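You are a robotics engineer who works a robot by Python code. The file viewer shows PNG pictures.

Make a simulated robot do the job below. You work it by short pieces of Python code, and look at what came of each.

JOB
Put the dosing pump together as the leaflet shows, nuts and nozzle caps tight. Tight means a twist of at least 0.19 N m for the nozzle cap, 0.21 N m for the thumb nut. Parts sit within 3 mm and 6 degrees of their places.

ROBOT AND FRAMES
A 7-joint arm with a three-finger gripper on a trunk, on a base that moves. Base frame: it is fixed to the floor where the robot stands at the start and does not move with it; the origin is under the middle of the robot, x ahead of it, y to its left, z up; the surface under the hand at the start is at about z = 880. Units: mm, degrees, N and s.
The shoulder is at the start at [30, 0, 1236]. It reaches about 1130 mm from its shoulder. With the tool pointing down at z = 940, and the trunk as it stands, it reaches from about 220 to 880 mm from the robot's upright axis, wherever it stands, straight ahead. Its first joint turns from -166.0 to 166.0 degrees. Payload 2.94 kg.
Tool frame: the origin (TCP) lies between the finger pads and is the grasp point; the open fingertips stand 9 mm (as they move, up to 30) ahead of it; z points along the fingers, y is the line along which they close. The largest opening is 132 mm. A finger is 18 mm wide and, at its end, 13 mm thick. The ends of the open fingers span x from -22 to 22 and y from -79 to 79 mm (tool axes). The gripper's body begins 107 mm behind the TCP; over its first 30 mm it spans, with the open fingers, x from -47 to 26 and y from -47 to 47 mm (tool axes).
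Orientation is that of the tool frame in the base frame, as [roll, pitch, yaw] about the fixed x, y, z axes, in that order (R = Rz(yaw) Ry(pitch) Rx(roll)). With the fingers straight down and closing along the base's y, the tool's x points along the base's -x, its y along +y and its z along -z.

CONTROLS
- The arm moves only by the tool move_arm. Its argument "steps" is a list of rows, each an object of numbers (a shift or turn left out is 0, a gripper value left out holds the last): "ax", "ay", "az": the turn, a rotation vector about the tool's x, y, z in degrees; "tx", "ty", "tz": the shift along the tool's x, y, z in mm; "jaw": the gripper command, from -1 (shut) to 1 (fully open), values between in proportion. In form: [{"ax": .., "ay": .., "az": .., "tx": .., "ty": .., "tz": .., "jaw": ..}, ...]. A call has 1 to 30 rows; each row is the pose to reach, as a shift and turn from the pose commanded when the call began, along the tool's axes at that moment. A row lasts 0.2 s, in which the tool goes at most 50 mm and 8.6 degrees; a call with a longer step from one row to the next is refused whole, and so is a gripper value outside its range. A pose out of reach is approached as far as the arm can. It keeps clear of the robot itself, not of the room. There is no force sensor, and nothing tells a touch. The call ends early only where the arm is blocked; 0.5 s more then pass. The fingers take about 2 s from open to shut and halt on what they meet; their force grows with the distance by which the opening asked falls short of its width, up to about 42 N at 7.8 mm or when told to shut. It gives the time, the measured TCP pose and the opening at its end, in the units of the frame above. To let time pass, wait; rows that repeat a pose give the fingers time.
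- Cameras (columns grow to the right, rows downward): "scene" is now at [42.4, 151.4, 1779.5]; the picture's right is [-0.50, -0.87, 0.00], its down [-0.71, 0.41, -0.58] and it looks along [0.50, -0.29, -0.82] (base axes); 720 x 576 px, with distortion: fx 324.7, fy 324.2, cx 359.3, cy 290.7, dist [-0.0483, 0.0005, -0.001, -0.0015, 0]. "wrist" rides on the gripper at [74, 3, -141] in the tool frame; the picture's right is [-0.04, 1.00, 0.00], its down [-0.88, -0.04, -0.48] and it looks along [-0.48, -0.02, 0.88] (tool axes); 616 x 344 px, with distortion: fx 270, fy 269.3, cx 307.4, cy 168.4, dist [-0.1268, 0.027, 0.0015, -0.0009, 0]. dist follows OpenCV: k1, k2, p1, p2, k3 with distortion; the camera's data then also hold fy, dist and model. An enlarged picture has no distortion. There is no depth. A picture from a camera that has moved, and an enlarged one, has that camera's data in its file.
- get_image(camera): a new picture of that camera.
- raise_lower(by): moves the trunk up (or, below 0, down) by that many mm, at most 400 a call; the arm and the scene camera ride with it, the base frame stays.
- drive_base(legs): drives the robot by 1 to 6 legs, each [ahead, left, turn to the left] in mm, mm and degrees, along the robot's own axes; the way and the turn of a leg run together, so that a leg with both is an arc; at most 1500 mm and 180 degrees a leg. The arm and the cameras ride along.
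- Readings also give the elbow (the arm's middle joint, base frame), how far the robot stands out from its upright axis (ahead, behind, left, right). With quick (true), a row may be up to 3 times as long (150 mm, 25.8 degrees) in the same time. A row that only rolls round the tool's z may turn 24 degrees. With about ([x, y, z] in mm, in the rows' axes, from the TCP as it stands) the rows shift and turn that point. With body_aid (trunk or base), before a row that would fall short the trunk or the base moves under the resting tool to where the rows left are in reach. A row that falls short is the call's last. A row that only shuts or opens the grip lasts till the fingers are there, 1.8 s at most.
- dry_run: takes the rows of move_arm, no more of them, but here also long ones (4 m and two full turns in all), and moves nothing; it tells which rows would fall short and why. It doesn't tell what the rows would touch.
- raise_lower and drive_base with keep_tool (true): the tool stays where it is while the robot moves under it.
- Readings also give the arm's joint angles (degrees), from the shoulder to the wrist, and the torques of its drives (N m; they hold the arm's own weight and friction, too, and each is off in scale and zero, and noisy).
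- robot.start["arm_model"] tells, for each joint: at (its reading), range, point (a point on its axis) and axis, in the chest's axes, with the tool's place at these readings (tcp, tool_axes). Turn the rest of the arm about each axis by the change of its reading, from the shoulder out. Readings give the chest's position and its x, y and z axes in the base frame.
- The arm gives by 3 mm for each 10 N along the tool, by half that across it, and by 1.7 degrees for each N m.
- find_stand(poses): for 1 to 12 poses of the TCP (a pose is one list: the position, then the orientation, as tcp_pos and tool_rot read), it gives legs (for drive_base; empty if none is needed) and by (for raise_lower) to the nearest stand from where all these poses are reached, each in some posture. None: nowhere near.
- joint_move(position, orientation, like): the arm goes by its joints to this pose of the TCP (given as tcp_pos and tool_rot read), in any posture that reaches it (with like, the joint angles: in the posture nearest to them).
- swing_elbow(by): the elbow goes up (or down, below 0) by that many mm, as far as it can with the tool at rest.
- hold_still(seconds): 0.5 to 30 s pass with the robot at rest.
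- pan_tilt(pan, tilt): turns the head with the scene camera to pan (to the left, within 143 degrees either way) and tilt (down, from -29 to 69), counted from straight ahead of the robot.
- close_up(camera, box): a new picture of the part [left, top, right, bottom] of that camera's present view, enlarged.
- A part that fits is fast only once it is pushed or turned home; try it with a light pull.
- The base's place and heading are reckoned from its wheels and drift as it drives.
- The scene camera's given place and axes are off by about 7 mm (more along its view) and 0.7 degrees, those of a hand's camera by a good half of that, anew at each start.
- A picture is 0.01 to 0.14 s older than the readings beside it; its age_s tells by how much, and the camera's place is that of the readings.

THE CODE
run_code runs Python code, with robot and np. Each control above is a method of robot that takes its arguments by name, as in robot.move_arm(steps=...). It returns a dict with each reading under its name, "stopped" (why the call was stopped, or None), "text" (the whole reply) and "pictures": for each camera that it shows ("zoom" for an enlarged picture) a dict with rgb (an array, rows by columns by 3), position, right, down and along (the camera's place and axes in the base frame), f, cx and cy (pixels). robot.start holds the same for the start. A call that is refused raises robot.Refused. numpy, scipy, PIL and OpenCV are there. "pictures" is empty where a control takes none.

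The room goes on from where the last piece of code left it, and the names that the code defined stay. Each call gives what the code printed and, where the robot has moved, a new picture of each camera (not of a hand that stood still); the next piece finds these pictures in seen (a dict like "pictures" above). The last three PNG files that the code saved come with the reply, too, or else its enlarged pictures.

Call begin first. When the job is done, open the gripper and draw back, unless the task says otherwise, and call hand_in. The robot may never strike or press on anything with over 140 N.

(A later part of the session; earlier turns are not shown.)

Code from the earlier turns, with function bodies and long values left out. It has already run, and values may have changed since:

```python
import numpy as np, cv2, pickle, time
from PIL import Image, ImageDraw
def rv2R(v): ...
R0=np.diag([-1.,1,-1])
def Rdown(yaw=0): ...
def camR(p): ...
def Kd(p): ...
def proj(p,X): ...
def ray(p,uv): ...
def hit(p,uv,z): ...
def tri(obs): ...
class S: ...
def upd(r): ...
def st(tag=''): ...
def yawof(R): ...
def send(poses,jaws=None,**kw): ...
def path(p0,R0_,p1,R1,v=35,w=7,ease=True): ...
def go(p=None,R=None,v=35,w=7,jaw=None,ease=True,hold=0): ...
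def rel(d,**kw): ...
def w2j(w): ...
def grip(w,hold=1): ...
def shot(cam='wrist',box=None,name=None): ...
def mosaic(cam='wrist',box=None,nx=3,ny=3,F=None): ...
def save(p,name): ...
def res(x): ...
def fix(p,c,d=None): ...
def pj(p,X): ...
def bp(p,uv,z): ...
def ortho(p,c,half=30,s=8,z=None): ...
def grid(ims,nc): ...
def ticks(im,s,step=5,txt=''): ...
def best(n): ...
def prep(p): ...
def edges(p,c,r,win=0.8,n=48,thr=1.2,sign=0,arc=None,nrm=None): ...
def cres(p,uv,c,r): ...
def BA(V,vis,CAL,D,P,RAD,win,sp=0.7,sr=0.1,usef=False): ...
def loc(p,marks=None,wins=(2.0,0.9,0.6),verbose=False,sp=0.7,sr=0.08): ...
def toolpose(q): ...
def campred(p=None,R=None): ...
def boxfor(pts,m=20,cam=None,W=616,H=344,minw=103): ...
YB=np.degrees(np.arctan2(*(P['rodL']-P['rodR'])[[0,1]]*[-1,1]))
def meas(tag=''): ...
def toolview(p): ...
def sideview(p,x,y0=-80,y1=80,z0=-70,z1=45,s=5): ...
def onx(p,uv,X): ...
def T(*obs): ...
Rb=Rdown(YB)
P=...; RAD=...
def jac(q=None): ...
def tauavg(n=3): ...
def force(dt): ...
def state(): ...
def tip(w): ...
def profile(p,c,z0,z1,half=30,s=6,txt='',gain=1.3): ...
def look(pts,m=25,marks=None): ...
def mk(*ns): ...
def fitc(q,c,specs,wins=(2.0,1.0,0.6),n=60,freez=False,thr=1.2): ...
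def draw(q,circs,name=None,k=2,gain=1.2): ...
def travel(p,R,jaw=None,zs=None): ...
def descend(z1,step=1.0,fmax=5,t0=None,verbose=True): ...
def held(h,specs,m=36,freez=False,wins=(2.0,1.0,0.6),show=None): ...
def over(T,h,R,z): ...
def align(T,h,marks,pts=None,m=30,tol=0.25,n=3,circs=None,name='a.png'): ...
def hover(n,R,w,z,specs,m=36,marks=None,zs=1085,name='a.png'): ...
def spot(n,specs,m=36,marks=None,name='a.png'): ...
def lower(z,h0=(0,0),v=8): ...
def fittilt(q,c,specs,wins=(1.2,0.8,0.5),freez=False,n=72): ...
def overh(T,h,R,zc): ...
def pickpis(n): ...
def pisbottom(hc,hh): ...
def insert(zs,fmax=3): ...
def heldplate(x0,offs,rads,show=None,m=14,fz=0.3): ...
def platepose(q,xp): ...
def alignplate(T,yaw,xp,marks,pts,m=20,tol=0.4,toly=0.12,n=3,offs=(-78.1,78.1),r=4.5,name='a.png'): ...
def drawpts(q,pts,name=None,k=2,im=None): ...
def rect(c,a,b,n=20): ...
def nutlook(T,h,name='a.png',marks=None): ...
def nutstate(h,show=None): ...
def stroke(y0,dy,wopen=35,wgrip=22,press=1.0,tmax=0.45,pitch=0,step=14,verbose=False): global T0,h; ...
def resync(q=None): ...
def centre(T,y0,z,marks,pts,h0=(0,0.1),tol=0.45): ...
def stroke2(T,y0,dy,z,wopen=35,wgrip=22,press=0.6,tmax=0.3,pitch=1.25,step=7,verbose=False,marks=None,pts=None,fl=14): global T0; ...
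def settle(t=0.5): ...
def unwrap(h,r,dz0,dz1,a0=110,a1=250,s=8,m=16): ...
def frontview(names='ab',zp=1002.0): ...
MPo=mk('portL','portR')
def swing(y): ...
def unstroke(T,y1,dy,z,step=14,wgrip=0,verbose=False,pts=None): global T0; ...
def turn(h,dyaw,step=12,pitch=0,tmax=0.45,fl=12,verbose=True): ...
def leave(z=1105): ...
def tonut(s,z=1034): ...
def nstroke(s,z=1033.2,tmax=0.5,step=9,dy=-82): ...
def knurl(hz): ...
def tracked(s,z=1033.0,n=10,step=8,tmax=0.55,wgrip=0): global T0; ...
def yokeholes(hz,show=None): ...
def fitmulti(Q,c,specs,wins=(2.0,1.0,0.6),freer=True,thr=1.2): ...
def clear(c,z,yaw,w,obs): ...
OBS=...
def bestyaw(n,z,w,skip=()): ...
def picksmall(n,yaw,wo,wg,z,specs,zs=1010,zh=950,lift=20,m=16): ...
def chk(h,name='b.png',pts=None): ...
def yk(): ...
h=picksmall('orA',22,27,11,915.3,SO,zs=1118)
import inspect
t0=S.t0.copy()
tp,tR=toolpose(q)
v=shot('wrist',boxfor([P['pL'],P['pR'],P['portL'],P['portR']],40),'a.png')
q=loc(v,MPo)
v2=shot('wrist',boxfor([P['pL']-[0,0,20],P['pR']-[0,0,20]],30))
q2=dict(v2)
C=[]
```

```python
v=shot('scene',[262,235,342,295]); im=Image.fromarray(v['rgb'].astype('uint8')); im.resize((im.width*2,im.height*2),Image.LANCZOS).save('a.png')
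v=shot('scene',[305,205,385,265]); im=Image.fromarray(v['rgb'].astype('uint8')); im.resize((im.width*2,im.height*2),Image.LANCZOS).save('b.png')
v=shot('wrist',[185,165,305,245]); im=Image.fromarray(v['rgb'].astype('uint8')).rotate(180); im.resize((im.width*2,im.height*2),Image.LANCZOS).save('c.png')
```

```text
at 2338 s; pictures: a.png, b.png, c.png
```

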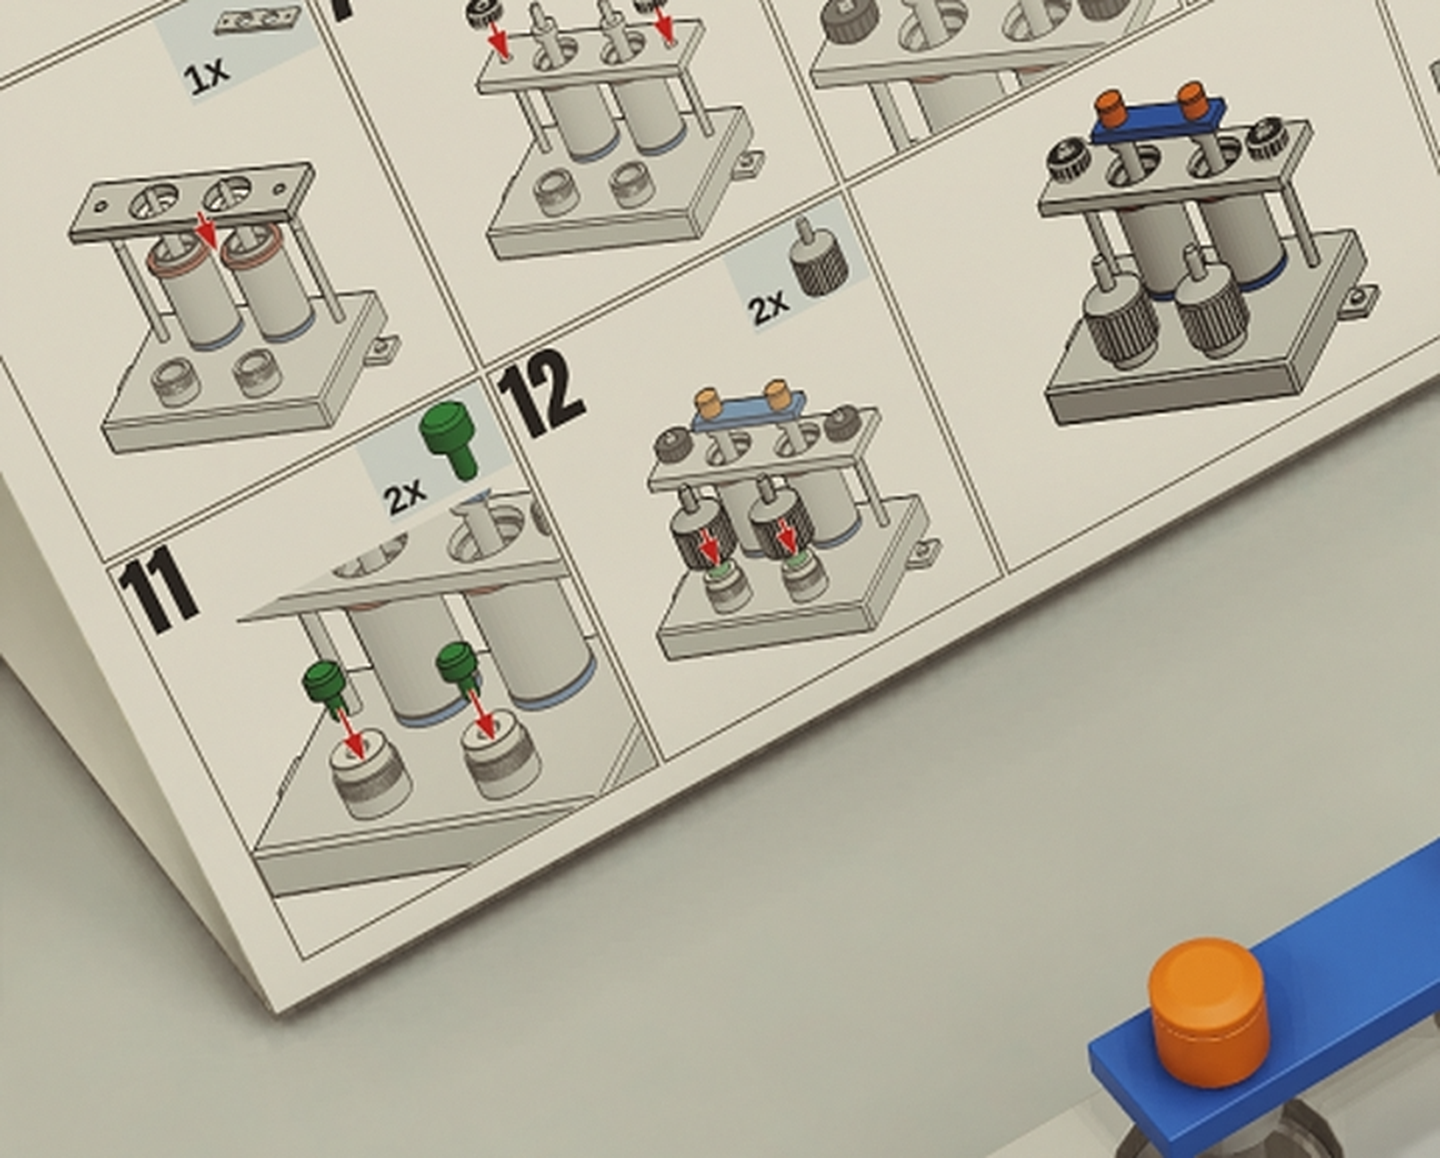

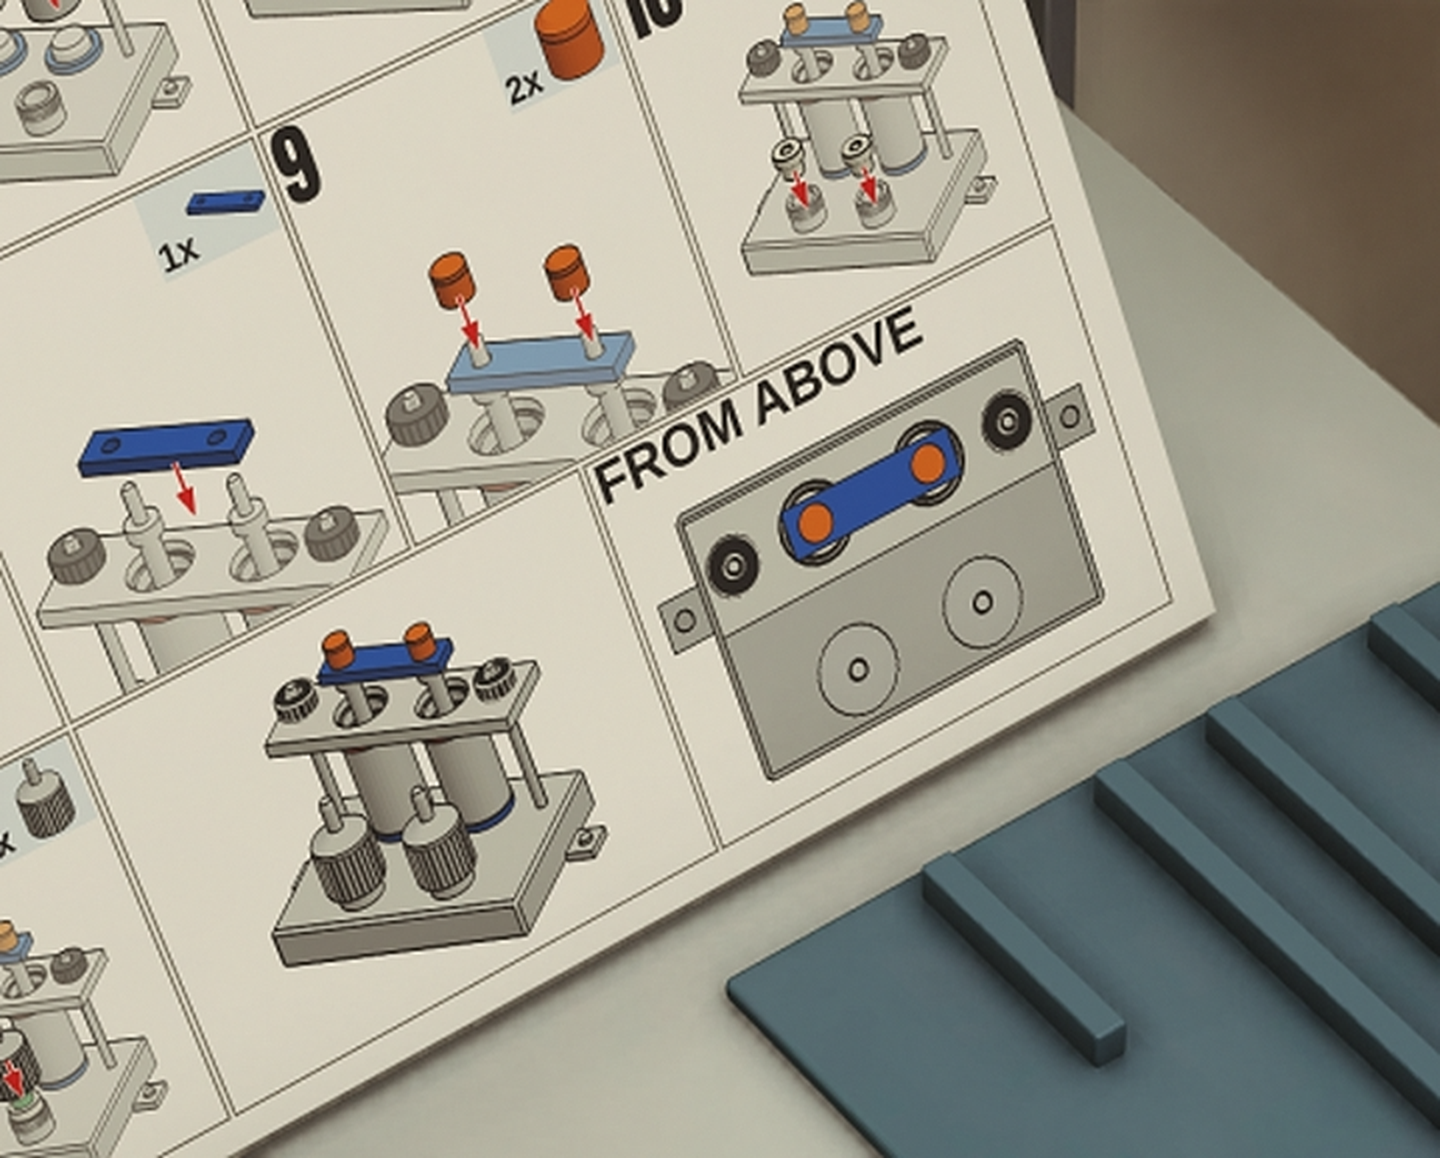

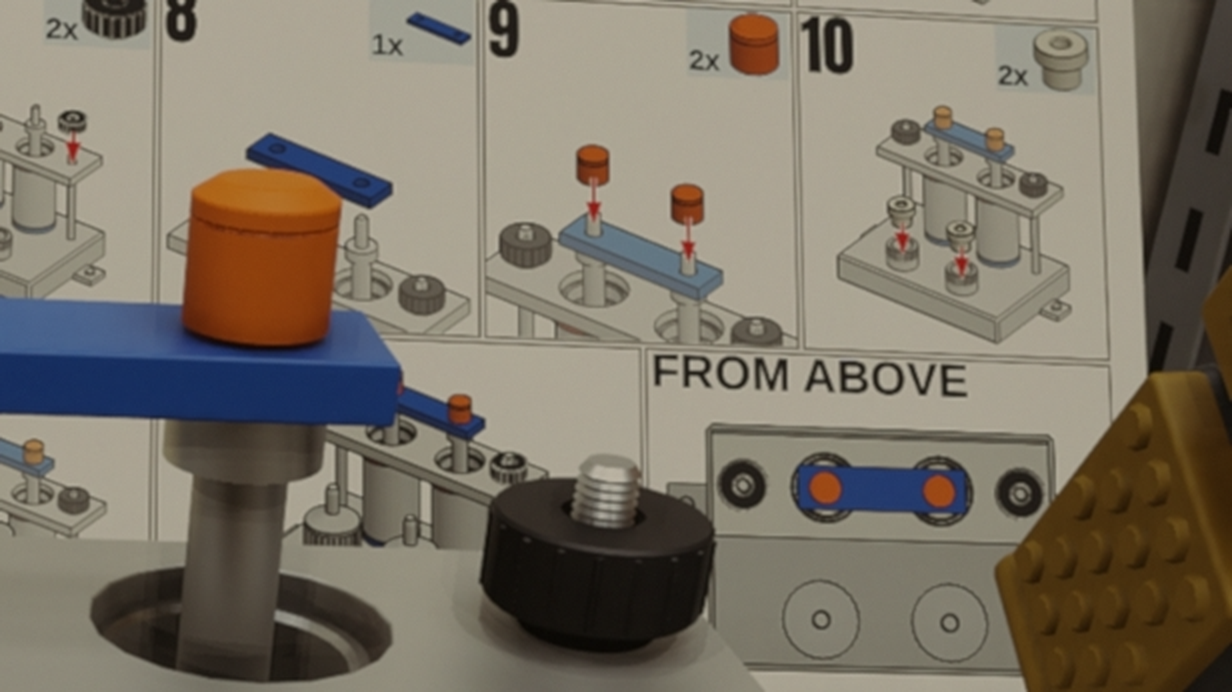

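```python
go((420,-85,1125),Rb,v=25)
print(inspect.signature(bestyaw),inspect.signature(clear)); print(OBS)
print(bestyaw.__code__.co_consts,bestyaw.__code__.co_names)
```

```text
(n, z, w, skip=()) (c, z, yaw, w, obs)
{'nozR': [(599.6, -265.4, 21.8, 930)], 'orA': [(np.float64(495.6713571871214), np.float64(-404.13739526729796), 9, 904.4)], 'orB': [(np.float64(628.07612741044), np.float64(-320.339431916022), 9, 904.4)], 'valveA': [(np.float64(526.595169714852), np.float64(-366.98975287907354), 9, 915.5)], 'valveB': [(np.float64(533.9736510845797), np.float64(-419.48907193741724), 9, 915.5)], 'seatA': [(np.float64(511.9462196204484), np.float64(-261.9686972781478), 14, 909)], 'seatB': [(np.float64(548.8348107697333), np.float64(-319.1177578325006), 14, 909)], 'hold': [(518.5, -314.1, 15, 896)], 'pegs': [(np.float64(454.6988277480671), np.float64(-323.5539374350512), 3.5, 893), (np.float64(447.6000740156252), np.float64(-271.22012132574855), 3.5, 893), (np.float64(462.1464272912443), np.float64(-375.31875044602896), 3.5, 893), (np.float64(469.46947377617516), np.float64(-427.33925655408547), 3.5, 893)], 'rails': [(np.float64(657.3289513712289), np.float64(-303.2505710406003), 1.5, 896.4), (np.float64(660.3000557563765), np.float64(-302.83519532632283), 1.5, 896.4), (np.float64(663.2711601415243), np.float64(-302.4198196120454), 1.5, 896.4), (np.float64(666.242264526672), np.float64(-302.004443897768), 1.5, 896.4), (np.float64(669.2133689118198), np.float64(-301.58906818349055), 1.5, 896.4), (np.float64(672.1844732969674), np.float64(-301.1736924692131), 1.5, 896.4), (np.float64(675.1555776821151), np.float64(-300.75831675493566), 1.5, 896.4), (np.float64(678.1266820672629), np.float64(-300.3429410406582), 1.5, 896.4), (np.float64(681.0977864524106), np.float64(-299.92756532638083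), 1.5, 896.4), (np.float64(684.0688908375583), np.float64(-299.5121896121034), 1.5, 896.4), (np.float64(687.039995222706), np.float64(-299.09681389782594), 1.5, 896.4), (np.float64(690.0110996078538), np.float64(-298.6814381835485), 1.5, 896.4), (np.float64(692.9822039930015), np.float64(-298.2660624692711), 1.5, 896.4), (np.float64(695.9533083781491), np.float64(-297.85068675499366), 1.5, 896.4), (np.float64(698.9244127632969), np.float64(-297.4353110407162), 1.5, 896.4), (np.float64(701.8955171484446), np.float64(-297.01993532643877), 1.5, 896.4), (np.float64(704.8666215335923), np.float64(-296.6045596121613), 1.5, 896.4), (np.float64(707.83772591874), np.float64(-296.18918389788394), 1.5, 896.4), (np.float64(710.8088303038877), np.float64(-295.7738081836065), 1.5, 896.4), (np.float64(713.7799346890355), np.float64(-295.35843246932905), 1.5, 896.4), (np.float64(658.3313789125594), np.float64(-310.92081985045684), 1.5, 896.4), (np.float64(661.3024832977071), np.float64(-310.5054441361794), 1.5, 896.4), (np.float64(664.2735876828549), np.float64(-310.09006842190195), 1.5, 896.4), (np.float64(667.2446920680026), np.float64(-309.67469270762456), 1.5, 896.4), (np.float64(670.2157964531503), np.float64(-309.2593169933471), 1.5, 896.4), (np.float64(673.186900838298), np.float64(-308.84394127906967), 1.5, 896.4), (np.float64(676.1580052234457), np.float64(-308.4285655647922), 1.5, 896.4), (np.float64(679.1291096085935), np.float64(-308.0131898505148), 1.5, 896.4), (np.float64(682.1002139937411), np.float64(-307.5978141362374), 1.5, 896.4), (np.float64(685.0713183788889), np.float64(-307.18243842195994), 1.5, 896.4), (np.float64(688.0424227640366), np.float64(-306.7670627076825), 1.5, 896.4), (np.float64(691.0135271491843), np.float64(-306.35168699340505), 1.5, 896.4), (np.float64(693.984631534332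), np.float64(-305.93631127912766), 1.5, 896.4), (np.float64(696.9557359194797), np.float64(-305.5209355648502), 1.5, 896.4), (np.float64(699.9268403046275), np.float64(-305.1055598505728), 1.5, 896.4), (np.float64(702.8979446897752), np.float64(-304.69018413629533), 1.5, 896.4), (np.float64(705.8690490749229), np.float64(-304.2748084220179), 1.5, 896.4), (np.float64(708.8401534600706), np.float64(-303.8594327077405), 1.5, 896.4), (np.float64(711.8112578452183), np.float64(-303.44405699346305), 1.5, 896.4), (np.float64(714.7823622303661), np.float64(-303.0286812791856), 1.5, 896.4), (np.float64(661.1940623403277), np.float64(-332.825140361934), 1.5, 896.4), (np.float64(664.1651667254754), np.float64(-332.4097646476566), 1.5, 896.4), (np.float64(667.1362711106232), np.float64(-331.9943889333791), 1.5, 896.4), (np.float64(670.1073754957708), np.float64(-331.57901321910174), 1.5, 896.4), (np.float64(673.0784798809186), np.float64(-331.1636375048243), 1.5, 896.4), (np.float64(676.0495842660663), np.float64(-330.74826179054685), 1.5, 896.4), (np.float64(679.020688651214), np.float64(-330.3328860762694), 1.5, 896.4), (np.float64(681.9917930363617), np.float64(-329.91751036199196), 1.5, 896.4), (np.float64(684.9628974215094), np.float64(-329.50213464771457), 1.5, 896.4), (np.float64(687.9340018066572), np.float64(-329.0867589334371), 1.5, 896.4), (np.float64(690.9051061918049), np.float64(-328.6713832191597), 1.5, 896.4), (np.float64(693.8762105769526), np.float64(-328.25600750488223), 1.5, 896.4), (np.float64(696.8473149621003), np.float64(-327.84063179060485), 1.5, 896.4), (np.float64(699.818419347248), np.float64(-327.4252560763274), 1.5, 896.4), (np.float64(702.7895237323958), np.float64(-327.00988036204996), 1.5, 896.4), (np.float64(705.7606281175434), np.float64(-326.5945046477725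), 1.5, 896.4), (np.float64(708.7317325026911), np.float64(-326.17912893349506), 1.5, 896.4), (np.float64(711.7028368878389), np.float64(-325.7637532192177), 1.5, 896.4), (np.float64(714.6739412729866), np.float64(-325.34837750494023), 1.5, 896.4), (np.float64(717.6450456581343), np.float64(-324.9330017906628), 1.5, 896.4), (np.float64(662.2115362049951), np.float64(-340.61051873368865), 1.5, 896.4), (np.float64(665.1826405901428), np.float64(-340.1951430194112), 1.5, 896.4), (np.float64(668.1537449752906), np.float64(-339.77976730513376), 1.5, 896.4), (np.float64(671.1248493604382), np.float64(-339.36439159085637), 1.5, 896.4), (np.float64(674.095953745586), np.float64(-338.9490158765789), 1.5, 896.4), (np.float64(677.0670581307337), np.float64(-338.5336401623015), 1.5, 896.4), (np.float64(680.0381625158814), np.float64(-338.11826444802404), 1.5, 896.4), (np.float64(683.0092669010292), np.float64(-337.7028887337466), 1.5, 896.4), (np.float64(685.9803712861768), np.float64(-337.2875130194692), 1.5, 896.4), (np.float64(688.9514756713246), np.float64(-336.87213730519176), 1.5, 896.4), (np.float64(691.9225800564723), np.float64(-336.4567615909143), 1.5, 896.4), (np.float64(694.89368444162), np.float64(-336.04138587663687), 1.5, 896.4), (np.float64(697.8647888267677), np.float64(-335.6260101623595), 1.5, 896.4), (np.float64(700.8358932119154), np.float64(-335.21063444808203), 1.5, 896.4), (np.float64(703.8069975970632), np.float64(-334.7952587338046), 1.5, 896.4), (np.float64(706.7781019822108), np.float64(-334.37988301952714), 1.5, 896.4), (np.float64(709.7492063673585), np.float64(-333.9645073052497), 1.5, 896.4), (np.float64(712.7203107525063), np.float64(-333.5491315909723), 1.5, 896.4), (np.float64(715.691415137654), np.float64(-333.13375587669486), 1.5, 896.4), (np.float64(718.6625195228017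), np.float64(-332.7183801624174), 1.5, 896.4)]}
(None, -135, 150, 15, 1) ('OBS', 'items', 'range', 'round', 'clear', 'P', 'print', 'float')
at 2341 s; pictures: scene, wrist
```

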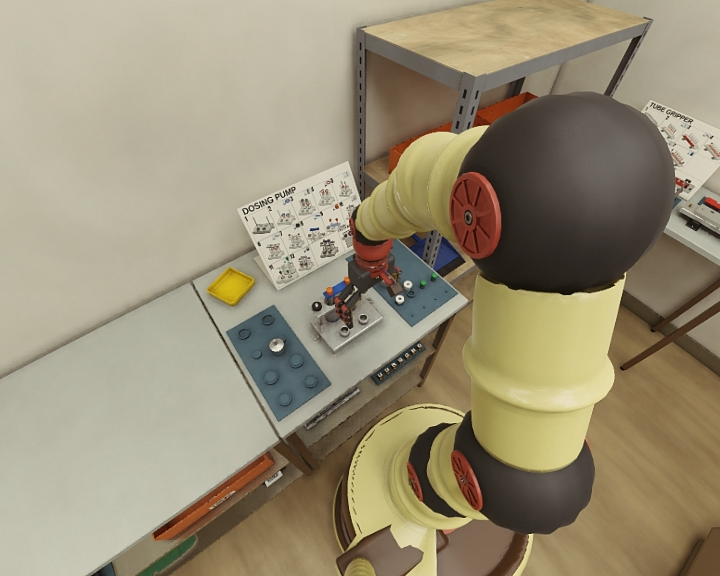

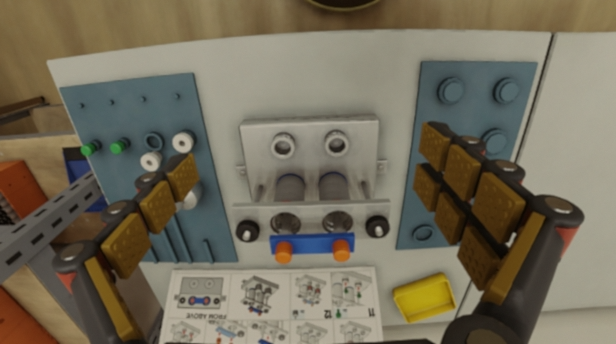

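```python
OBS.pop('orA'); OBS.pop('orB')
print(P['seatA'],P['seatB']); bestyaw('seatA',929.5,38)
SS=[(0,14.0,-1),(-0.5,4.7,1)]
h=picksmall('seatA',YB,38,22,929.5,SS,zs=1110,zh=960,lift=25,m=20)
```

```text
[ 511.95 -261.97  908.26] [ 548.83 -319.12  908.56]
seatA [(-135, 20.0), (-120, 15.2), (-105, 14.9), (-90, 20.4), (-75, 23.1), (-60, 20.7), (-45, 24.4), (-30, 32.9), (-15, 28.5), (0, 22.5), (15, 20.0), (30, 21.4), (45, 20.3), (60, 21.0), (75, 25.7), (90, 26.9), (105, 25.8), (120, 29.1), (135, 29.7)]
seatA at [ 511.03 -261.11  908.26] moved [-0.91  0.86  0.  ] [(57, 0.08, 0.08), (60, 0.07, 0.07)] true-cmd [-4.17  1.5   0.3 ] in tool [-3.12 -0.98 52.05]
seatA at [ 512.53 -260.97  908.26] moved [0.59 1.   0.  ] [(58, 0.1, 0.11), (60, 0.1, 0.1)] true-cmd [-0.86  0.96 -0.38] in tool [ 1.5   0.95 26.86]
[(933.5, 0.1, -0.5, -0.1), (931.5, 0.1, 0.2, -0.3), (929.5, 0.1, -0.1, 0.1)]
seatA at [ 511.19 -260.29  908.26] moved [-0.76  1.68  0.  ] [(58, 0.07, 0.07), (60, 0.1, 0.1)] true-cmd [-3.09  1.97 -0.64] in tool [-0.76 -0.21 20.63]
 p [ 509.8 -262.1  929.2] cmd [ 513.55 -262.15  929.53] d [-3.75  0.05 -0.33] rot err [-0.01  0.1  -0.16] yaw 7.8 w 26.2 t 2355.9
F [-0.16 -0.    0.4 ]
held [-0.77  0.65 20.93] [(58, 0.07, 0.11), (53, 0.12, 0.13)]
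held [-0.37  0.68 20.13] [(57, -0.02, 0.04), (50, 0.09, 0.09)]
at 2360 s; pictures: scene, wrist, b.png, a.png
```

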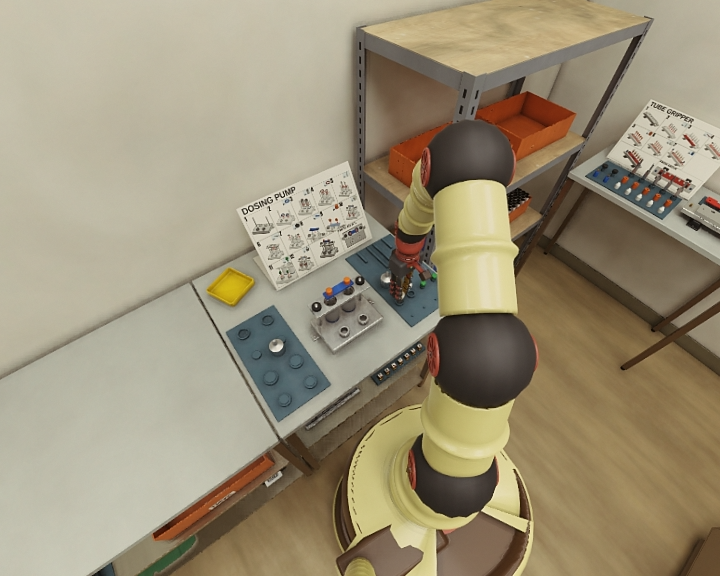

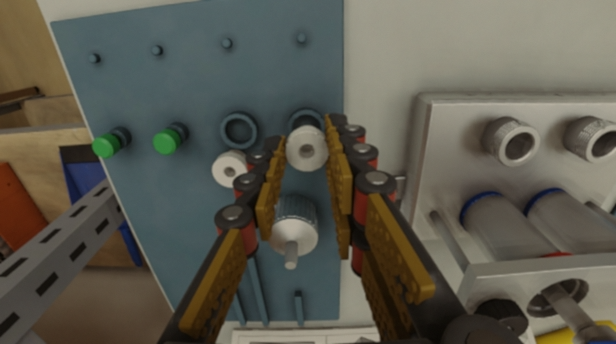

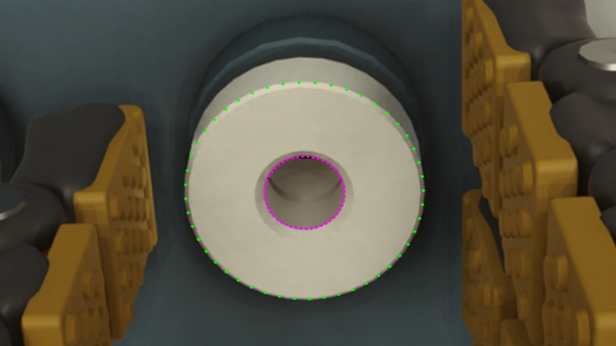

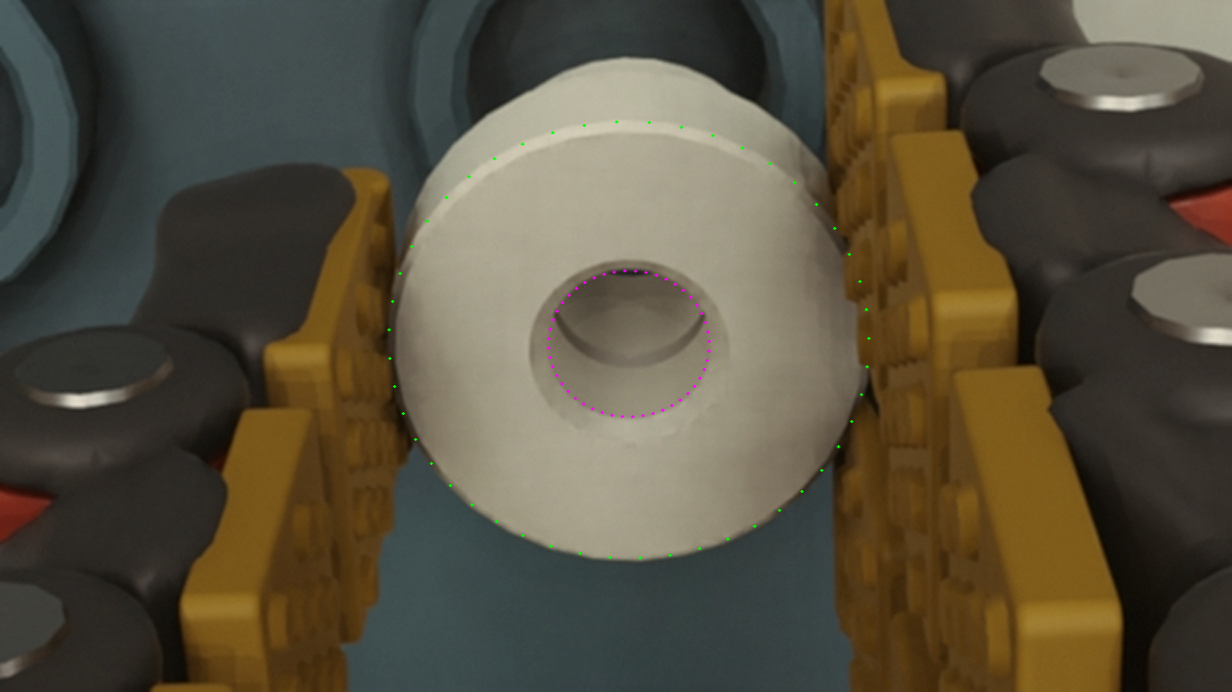

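```python
print(fittilt(S.hq,R0@h,SS))
h=np.array([-0.6,0.66,20.5])
rel([0,0,40],v=20); settle()
S.cp=S.cp+np.array([-3.1,1.5,0])
T=P['portR']
travel(overh(T,h,Rb,985),Rb,zs=1050)
q=align(T,h,MPo,[P['portL'],P['portR']],24,circs=[(0,14),(-23,10.3)],tol=0.3)
st()
```

```text
(array([  0.7 ,   0.67, -20.93,   0.19,  -0.94]), 0.08675931455897201, 134)
part at [ 499.06 -114.24  982.98] err [-2.75  0.94] true-cmd [ 2.82 -0.91 -2.01] tilt [-0.11  0.18  0.03] marks 4
part at [ 495.7  -114.03  983.27] err [0.61 0.74] true-cmd [ 2.18 -1.67 -1.73] tilt [-0.03  0.08  0.05] marks 4
part at [ 495.99 -112.87  983.34] err [ 0.31 -0.43] true-cmd [ 1.86 -1.2  -1.66] tilt [-0.15  0.06 -0.04] marks 4
{'portL:port_i': (25, 0.05), 'portL:port_o': (40, 0.07), 'portR:port_i': (21, 0.08), 'portR:port_o': (24, 0.42)}
 p [ 494.2 -113.9 1005.1] cmd [ 493.65 -112.35 1005.5 ] d [ 0.55 -1.55 -0.4 ] rot err [-0.11  0.09 -0.16] yaw 7.8 w 26.2 t 2370.2
at 2370 s; pictures: scene, wrist, a.png
```

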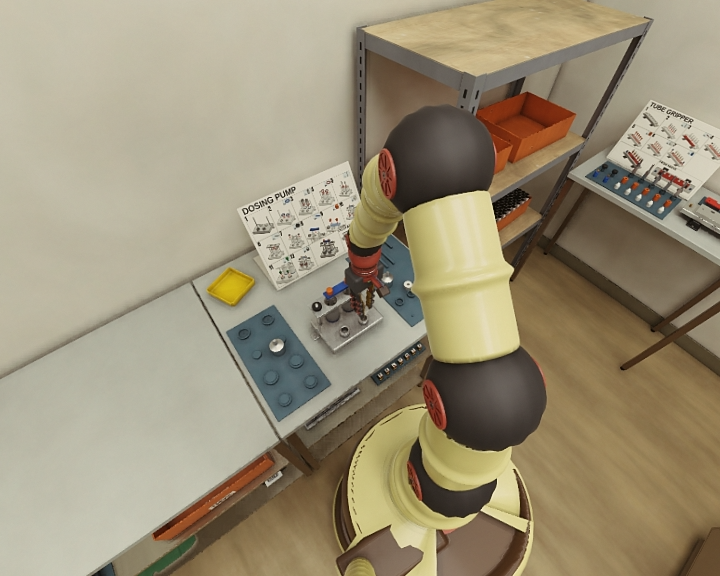

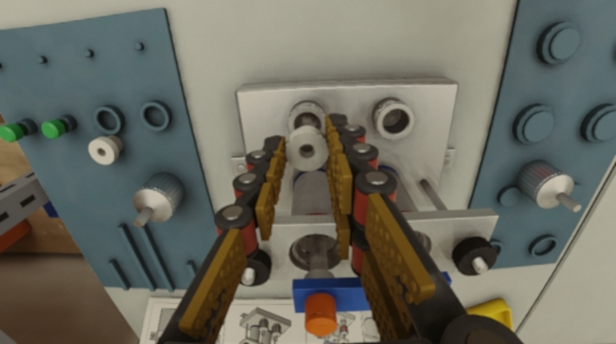

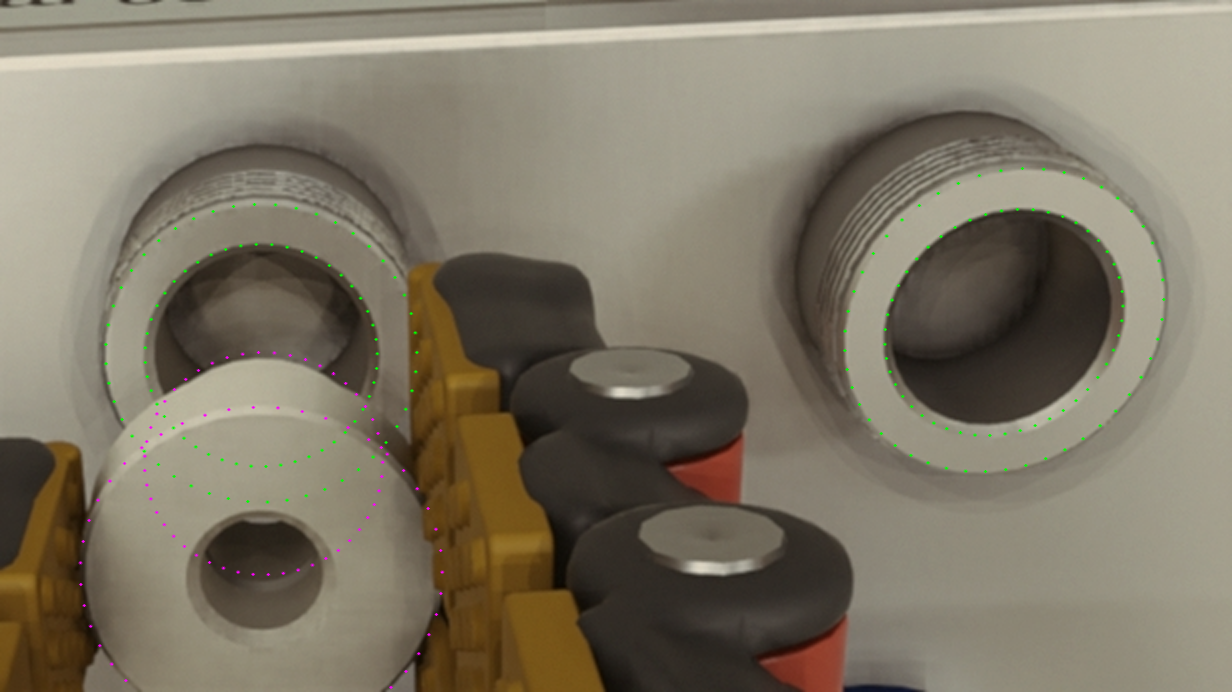

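```python
rel([0.2,-0.3,-24],v=8,hold=1)
q=align(T,h,mk('portL')+[('portR','port_o',-1)],[P['portL'],P['portR']],24,circs=[(0,14),(-23,10.0)],tol=0.45,name='b.png')
tp,tR=toolpose(q); dz=(tp-S.cp)[2]; print(dz)
zf=939.5+h[2]-dz
f=insert([(zf+12,1.0),(zf-2.5,1.5)],fmax=4); st()
q=look([P['portL'],P['portR']],24,mk('portL')); tp,tR=toolpose(q); print(tp+tR@h)
draw(q,[(tp+tR@h,14,1),(np.r_[T[:2],939.5],14,0)],'a.png')
```

```text
part at [ 496.6  -112.58  958.27] err [-0.3  -0.72] true-cmd [ 2.28 -0.65 -2.73] tilt [-0.04  0.1   0.05] marks 3
part at [ 495.97 -113.69  959.99] err [0.34 0.39] true-cmd [ 1.95 -1.06 -1.01] tilt [-0.    0.12  0.05] marks 3
part at [ 496.7  -113.71  959.12] err [-0.4   0.42] true-cmd [ 2.31 -1.44 -1.88] tilt [-0.08  0.04 -0.01] marks 3
{'portL:port_i': (27, 0.09), 'portL:port_o': (34, 0.04), 'portR:port_o': (22, 0.5)}
-1.8751407245460996
[(980.5, 0.1, 0.3, -0.2), (979.5, -0.1, 0.2, 0.1), (978.5, 0.4, -0.0, -0.4), (977.5, 0.1, -0.1, -0.4), (976.5, 0.2, 0.5, -0.1), (975.5, 0.1, -0.2, -0.6), (974.5, 0.1, 0.1, -0.3), (973.9, 0.3, -0.0, -0.9)]
[(972.4, 0.0, -0.2, -0.2), (970.9, 0.2, -0.0, -0.9), (969.4, 0.2, 0.3, -0.7), (967.9, 0.6, 0.9, -0.9), (966.4, 0.2, 0.2, -0.5), (964.9, 0.6, 0.5, -1.0), (963.4, 0.6, 1.5, -1.2), (961.9, 0.3, 2.4, -0.1), (960.4, 1.2, 1.3, -0.2), (959.4, 0.4, 1.4, 3.5)]
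 p [ 496.3 -115.   961.6] cmd [ 493.9  -112.97  959.38] d [ 2.4  -2.03  2.22] rot err [ 0.    0.   -0.16] yaw 7.8 w 26.2 t 2393.5
[ 497.2  -114.69  941.21]
at 2394 s; pictures: scene, wrist, b.png, a.png
```

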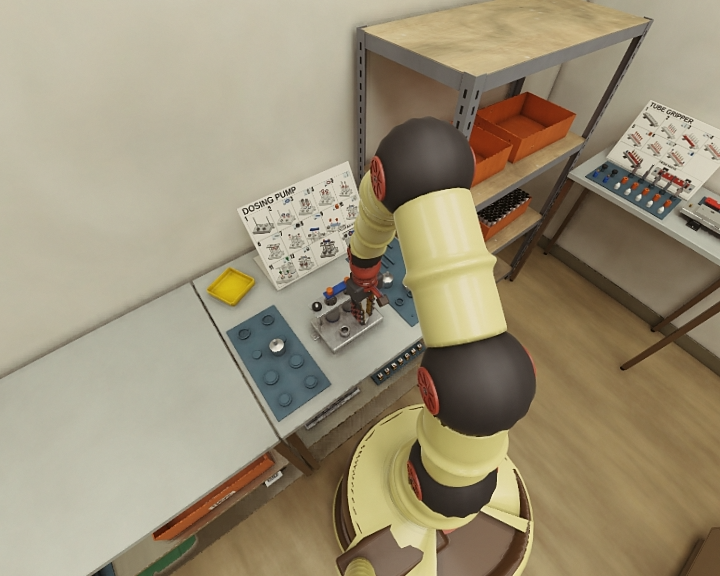

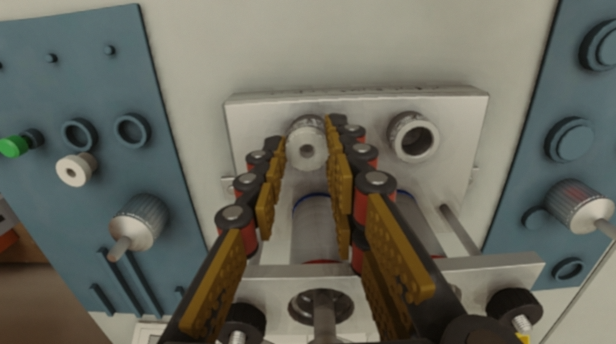

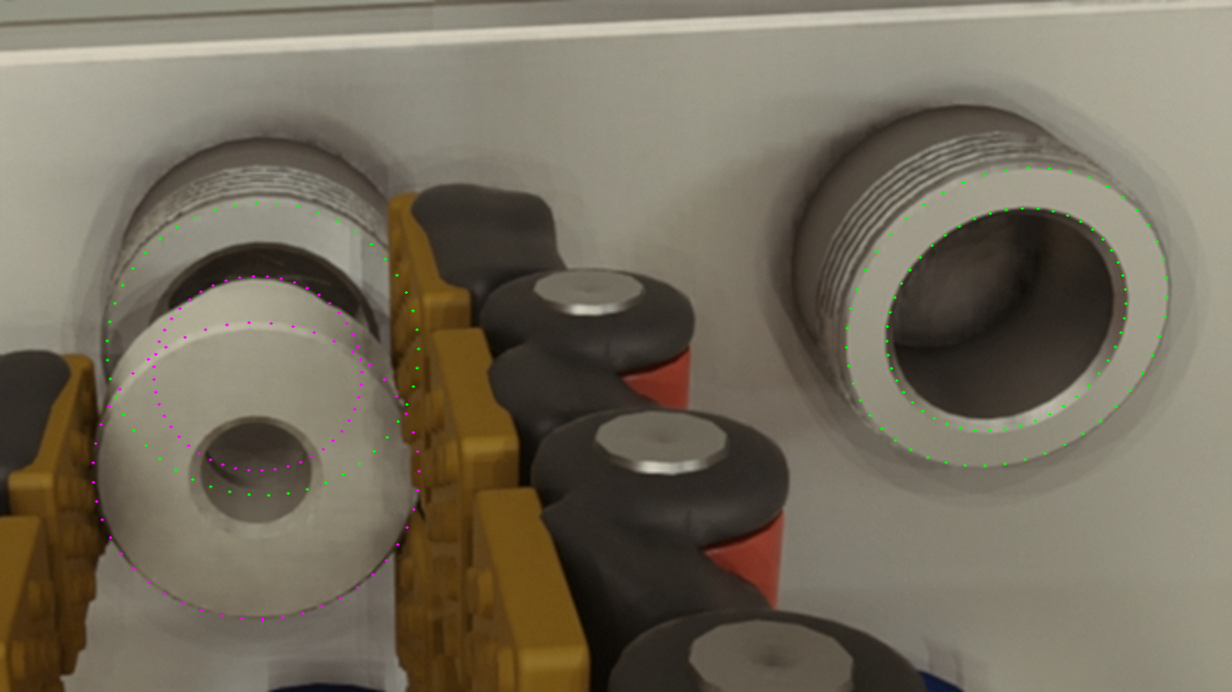

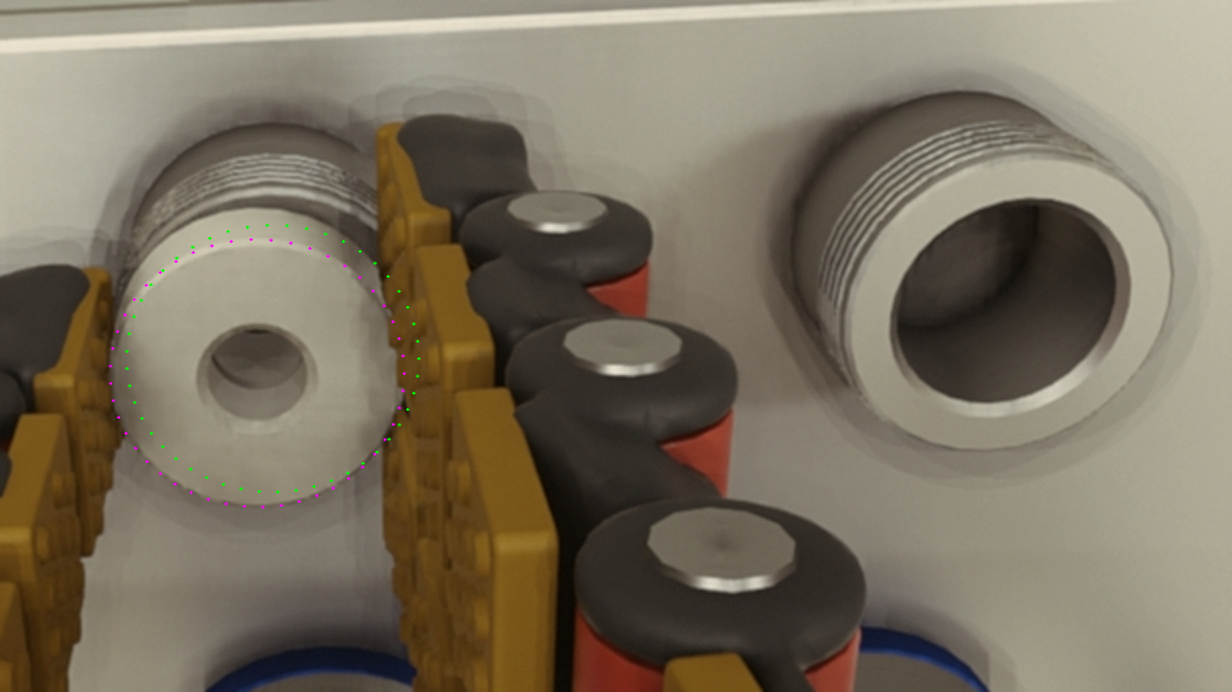

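```python
t0=S.t0.copy(); rel([0,0.4,0])
f=descend(S.cp[2]-4,1.0,9,t0=t0); st()
rel([0,0,3.0],v=4); settle(); print(force(tauavg(1)-t0)); st()
grip(38); settle(0.8); rel([0,0,10],v=5); rel([0,0,15],v=10); settle()
q=look([P['portL'],P['portR']],24,mk('portL')); tp,tR=toolpose(q); print(tp-S.cp,q['fit'])
for fz in (False,True): print(fitc(q,np.r_[T[:2],939.3],SS,freez=fz))
draw(q,[(np.r_[T[:2],939.3],14,0),(np.r_[T[:2],938.8],4.7,0),(P['portL'],15.26,1)],'a.png')
```

```text
[(958.4, -1.1, -1.7, 8.4), (957.4, -3.2, -1.1, 11.2)]
 p [ 496.5 -114.9  961.6] cmd [ 493.9  -112.57  957.38] d [ 2.6  -2.33  4.22] rot err [-0.01  0.1  -0.16] yaw 7.8 w 26.2 t 2395.7
[1.36 0.48 2.97]
 p [ 496.  -114.8  961.6] cmd [ 493.9  -112.57  960.38] d [ 2.1  -2.23  1.22] rot err [ 0.    0.   -0.16] yaw 7.8 w 26.2 t 2397.1
[ 2.96 -1.54 -2.  ] {'portL:port_i': (27, 0.07), 'portL:port_o': (35, 0.02)}
(array([ 496.48, -114.29,  939.3 ]), [(57, -0.03, 0.11), (57, 0.07, 0.07)])
(array([ 496.72, -114.26,  938.61]), [(57, -0.01, 0.09), (57, 0.09, 0.09)])
at 2402 s; pictures: scene, wrist, a.png
```

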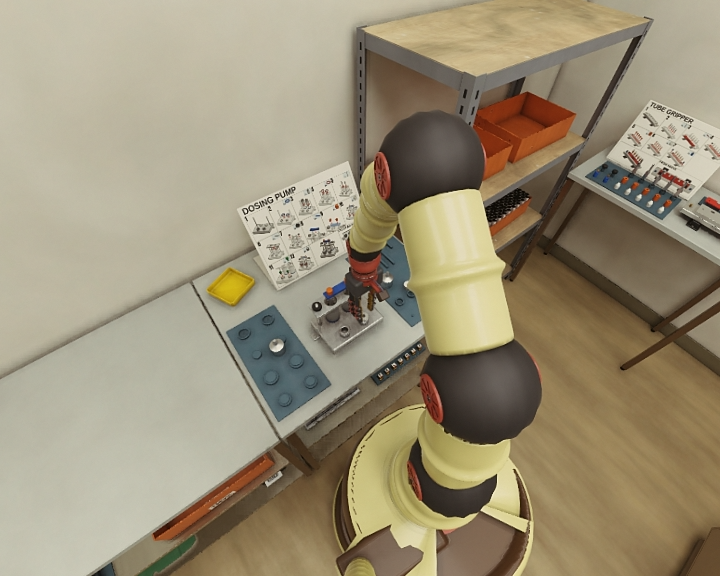

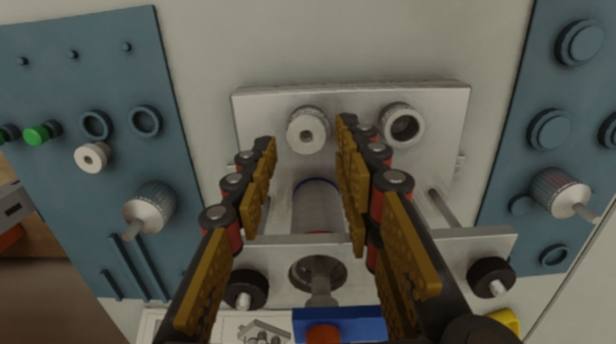

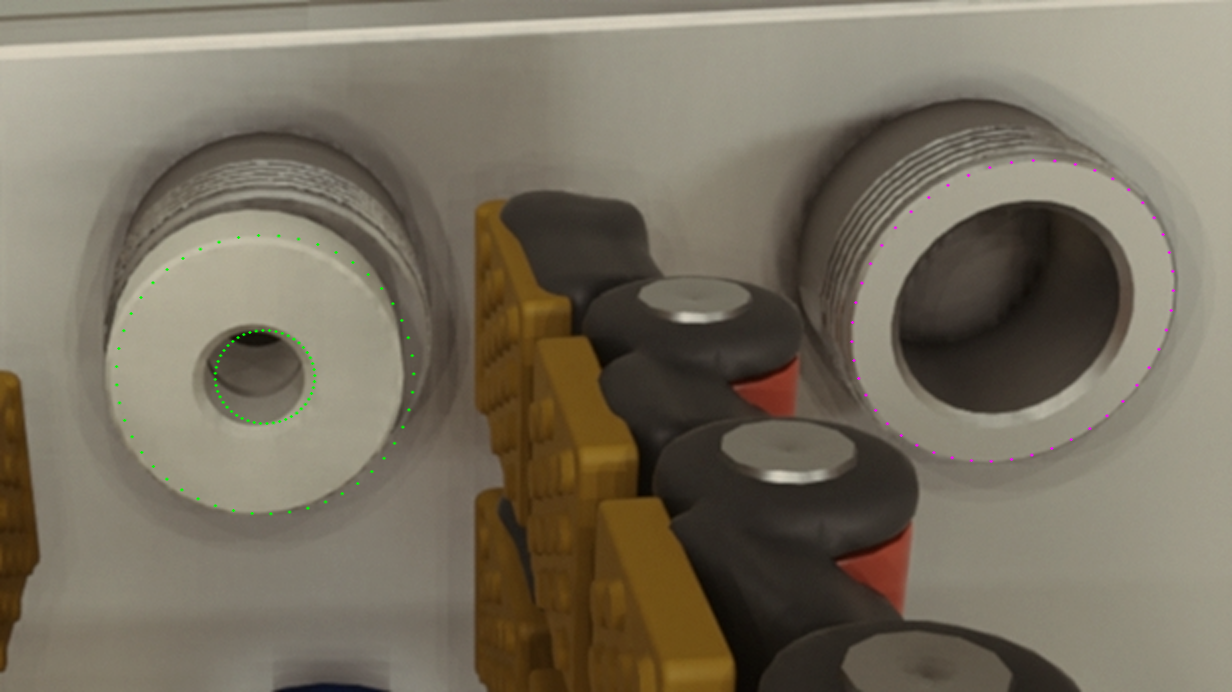

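```python
OBS.pop('seatA'); OBS['holdA']=[(511.9,-262,15,896)]
P['sR']=np.array([496.4,-114.0,939.1]); RAD['s_o']=14.0; RAD['s_i']=4.7
rel([0,0,60],v=25); settle(); S.cp=S.cp+np.array([2.9,-1.3,0])
bestyaw('seatB',929.5,38)
h=picksmall('seatB',45,38,22,929.5,SS,zs=1060,zh=965,lift=25,m=20)
print(fittilt(S.hq,R0@h,SS))
```

```text
seatB [(-135, 17.6), (-120, 23.9), (-105, 20.2), (-90, 11.1), (-75, 6.9), (-60, 10.0), (-45, 9.9), (-30, 11.1), (-15, 6.9), (0, 9.6), (15, 16.2), (30, 24.2), (45, 30.6), (60, 28.9), (75, 21.6), (90, 15.9), (105, 8.5), (120, 4.0), (135, 8.1)]
seatB at [ 548.04 -319.6   908.56] moved [-0.8  -0.48  0.  ] [(58, 0.09, 0.09), (58, 0.08, 0.08)] true-cmd [-2.62 -1.71 -1.21] in tool [-2.31 -0.4  55.22]
seatB at [ 548.56 -319.21  908.56] moved [-0.27 -0.09  0.  ] [(59, 0.03, 0.04), (46, 0.08, 0.08)] true-cmd [-2.82 -1.78 -0.58] in tool [-0.97 -0.09 26.36]
[(933.5, 0.1, 0.3, 0.5), (931.5, 0.1, -0.0, 0.4), (930.1, 0.1, 0.1, 0.4)]
seatB at [ 548.41 -318.85  908.56] moved [-0.42  0.26  0.  ] [(59, 0.06, 0.07), (45, 0.08, 0.09)] true-cmd [-3.58 -1.08 -0.3 ] in tool [-0.54 -0.63 21.26]
 p [ 549.1 -318.3  930.3] cmd [ 551.22 -317.65  930.12] d [-2.12 -0.65  0.18] rot err [ 0.07  0.21 -0.4 ] yaw 44.6 w 25.9 t 2419.7
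F [-0.16  0.29 -0.12]
held [ 0.51  0.22 20.96] [(57, 0.07, 0.13), (59, 0.1, 0.1)]
held [ 1.07  0.26 19.77] [(56, -0.02, 0.04), (58, 0.06, 0.06)]
(array([ -0.55,   0.21, -20.96,   0.06,  -1.18]), 0.06819636364290238, 142)
at 2424 s; pictures: scene, wrist, b.png, a.png
```

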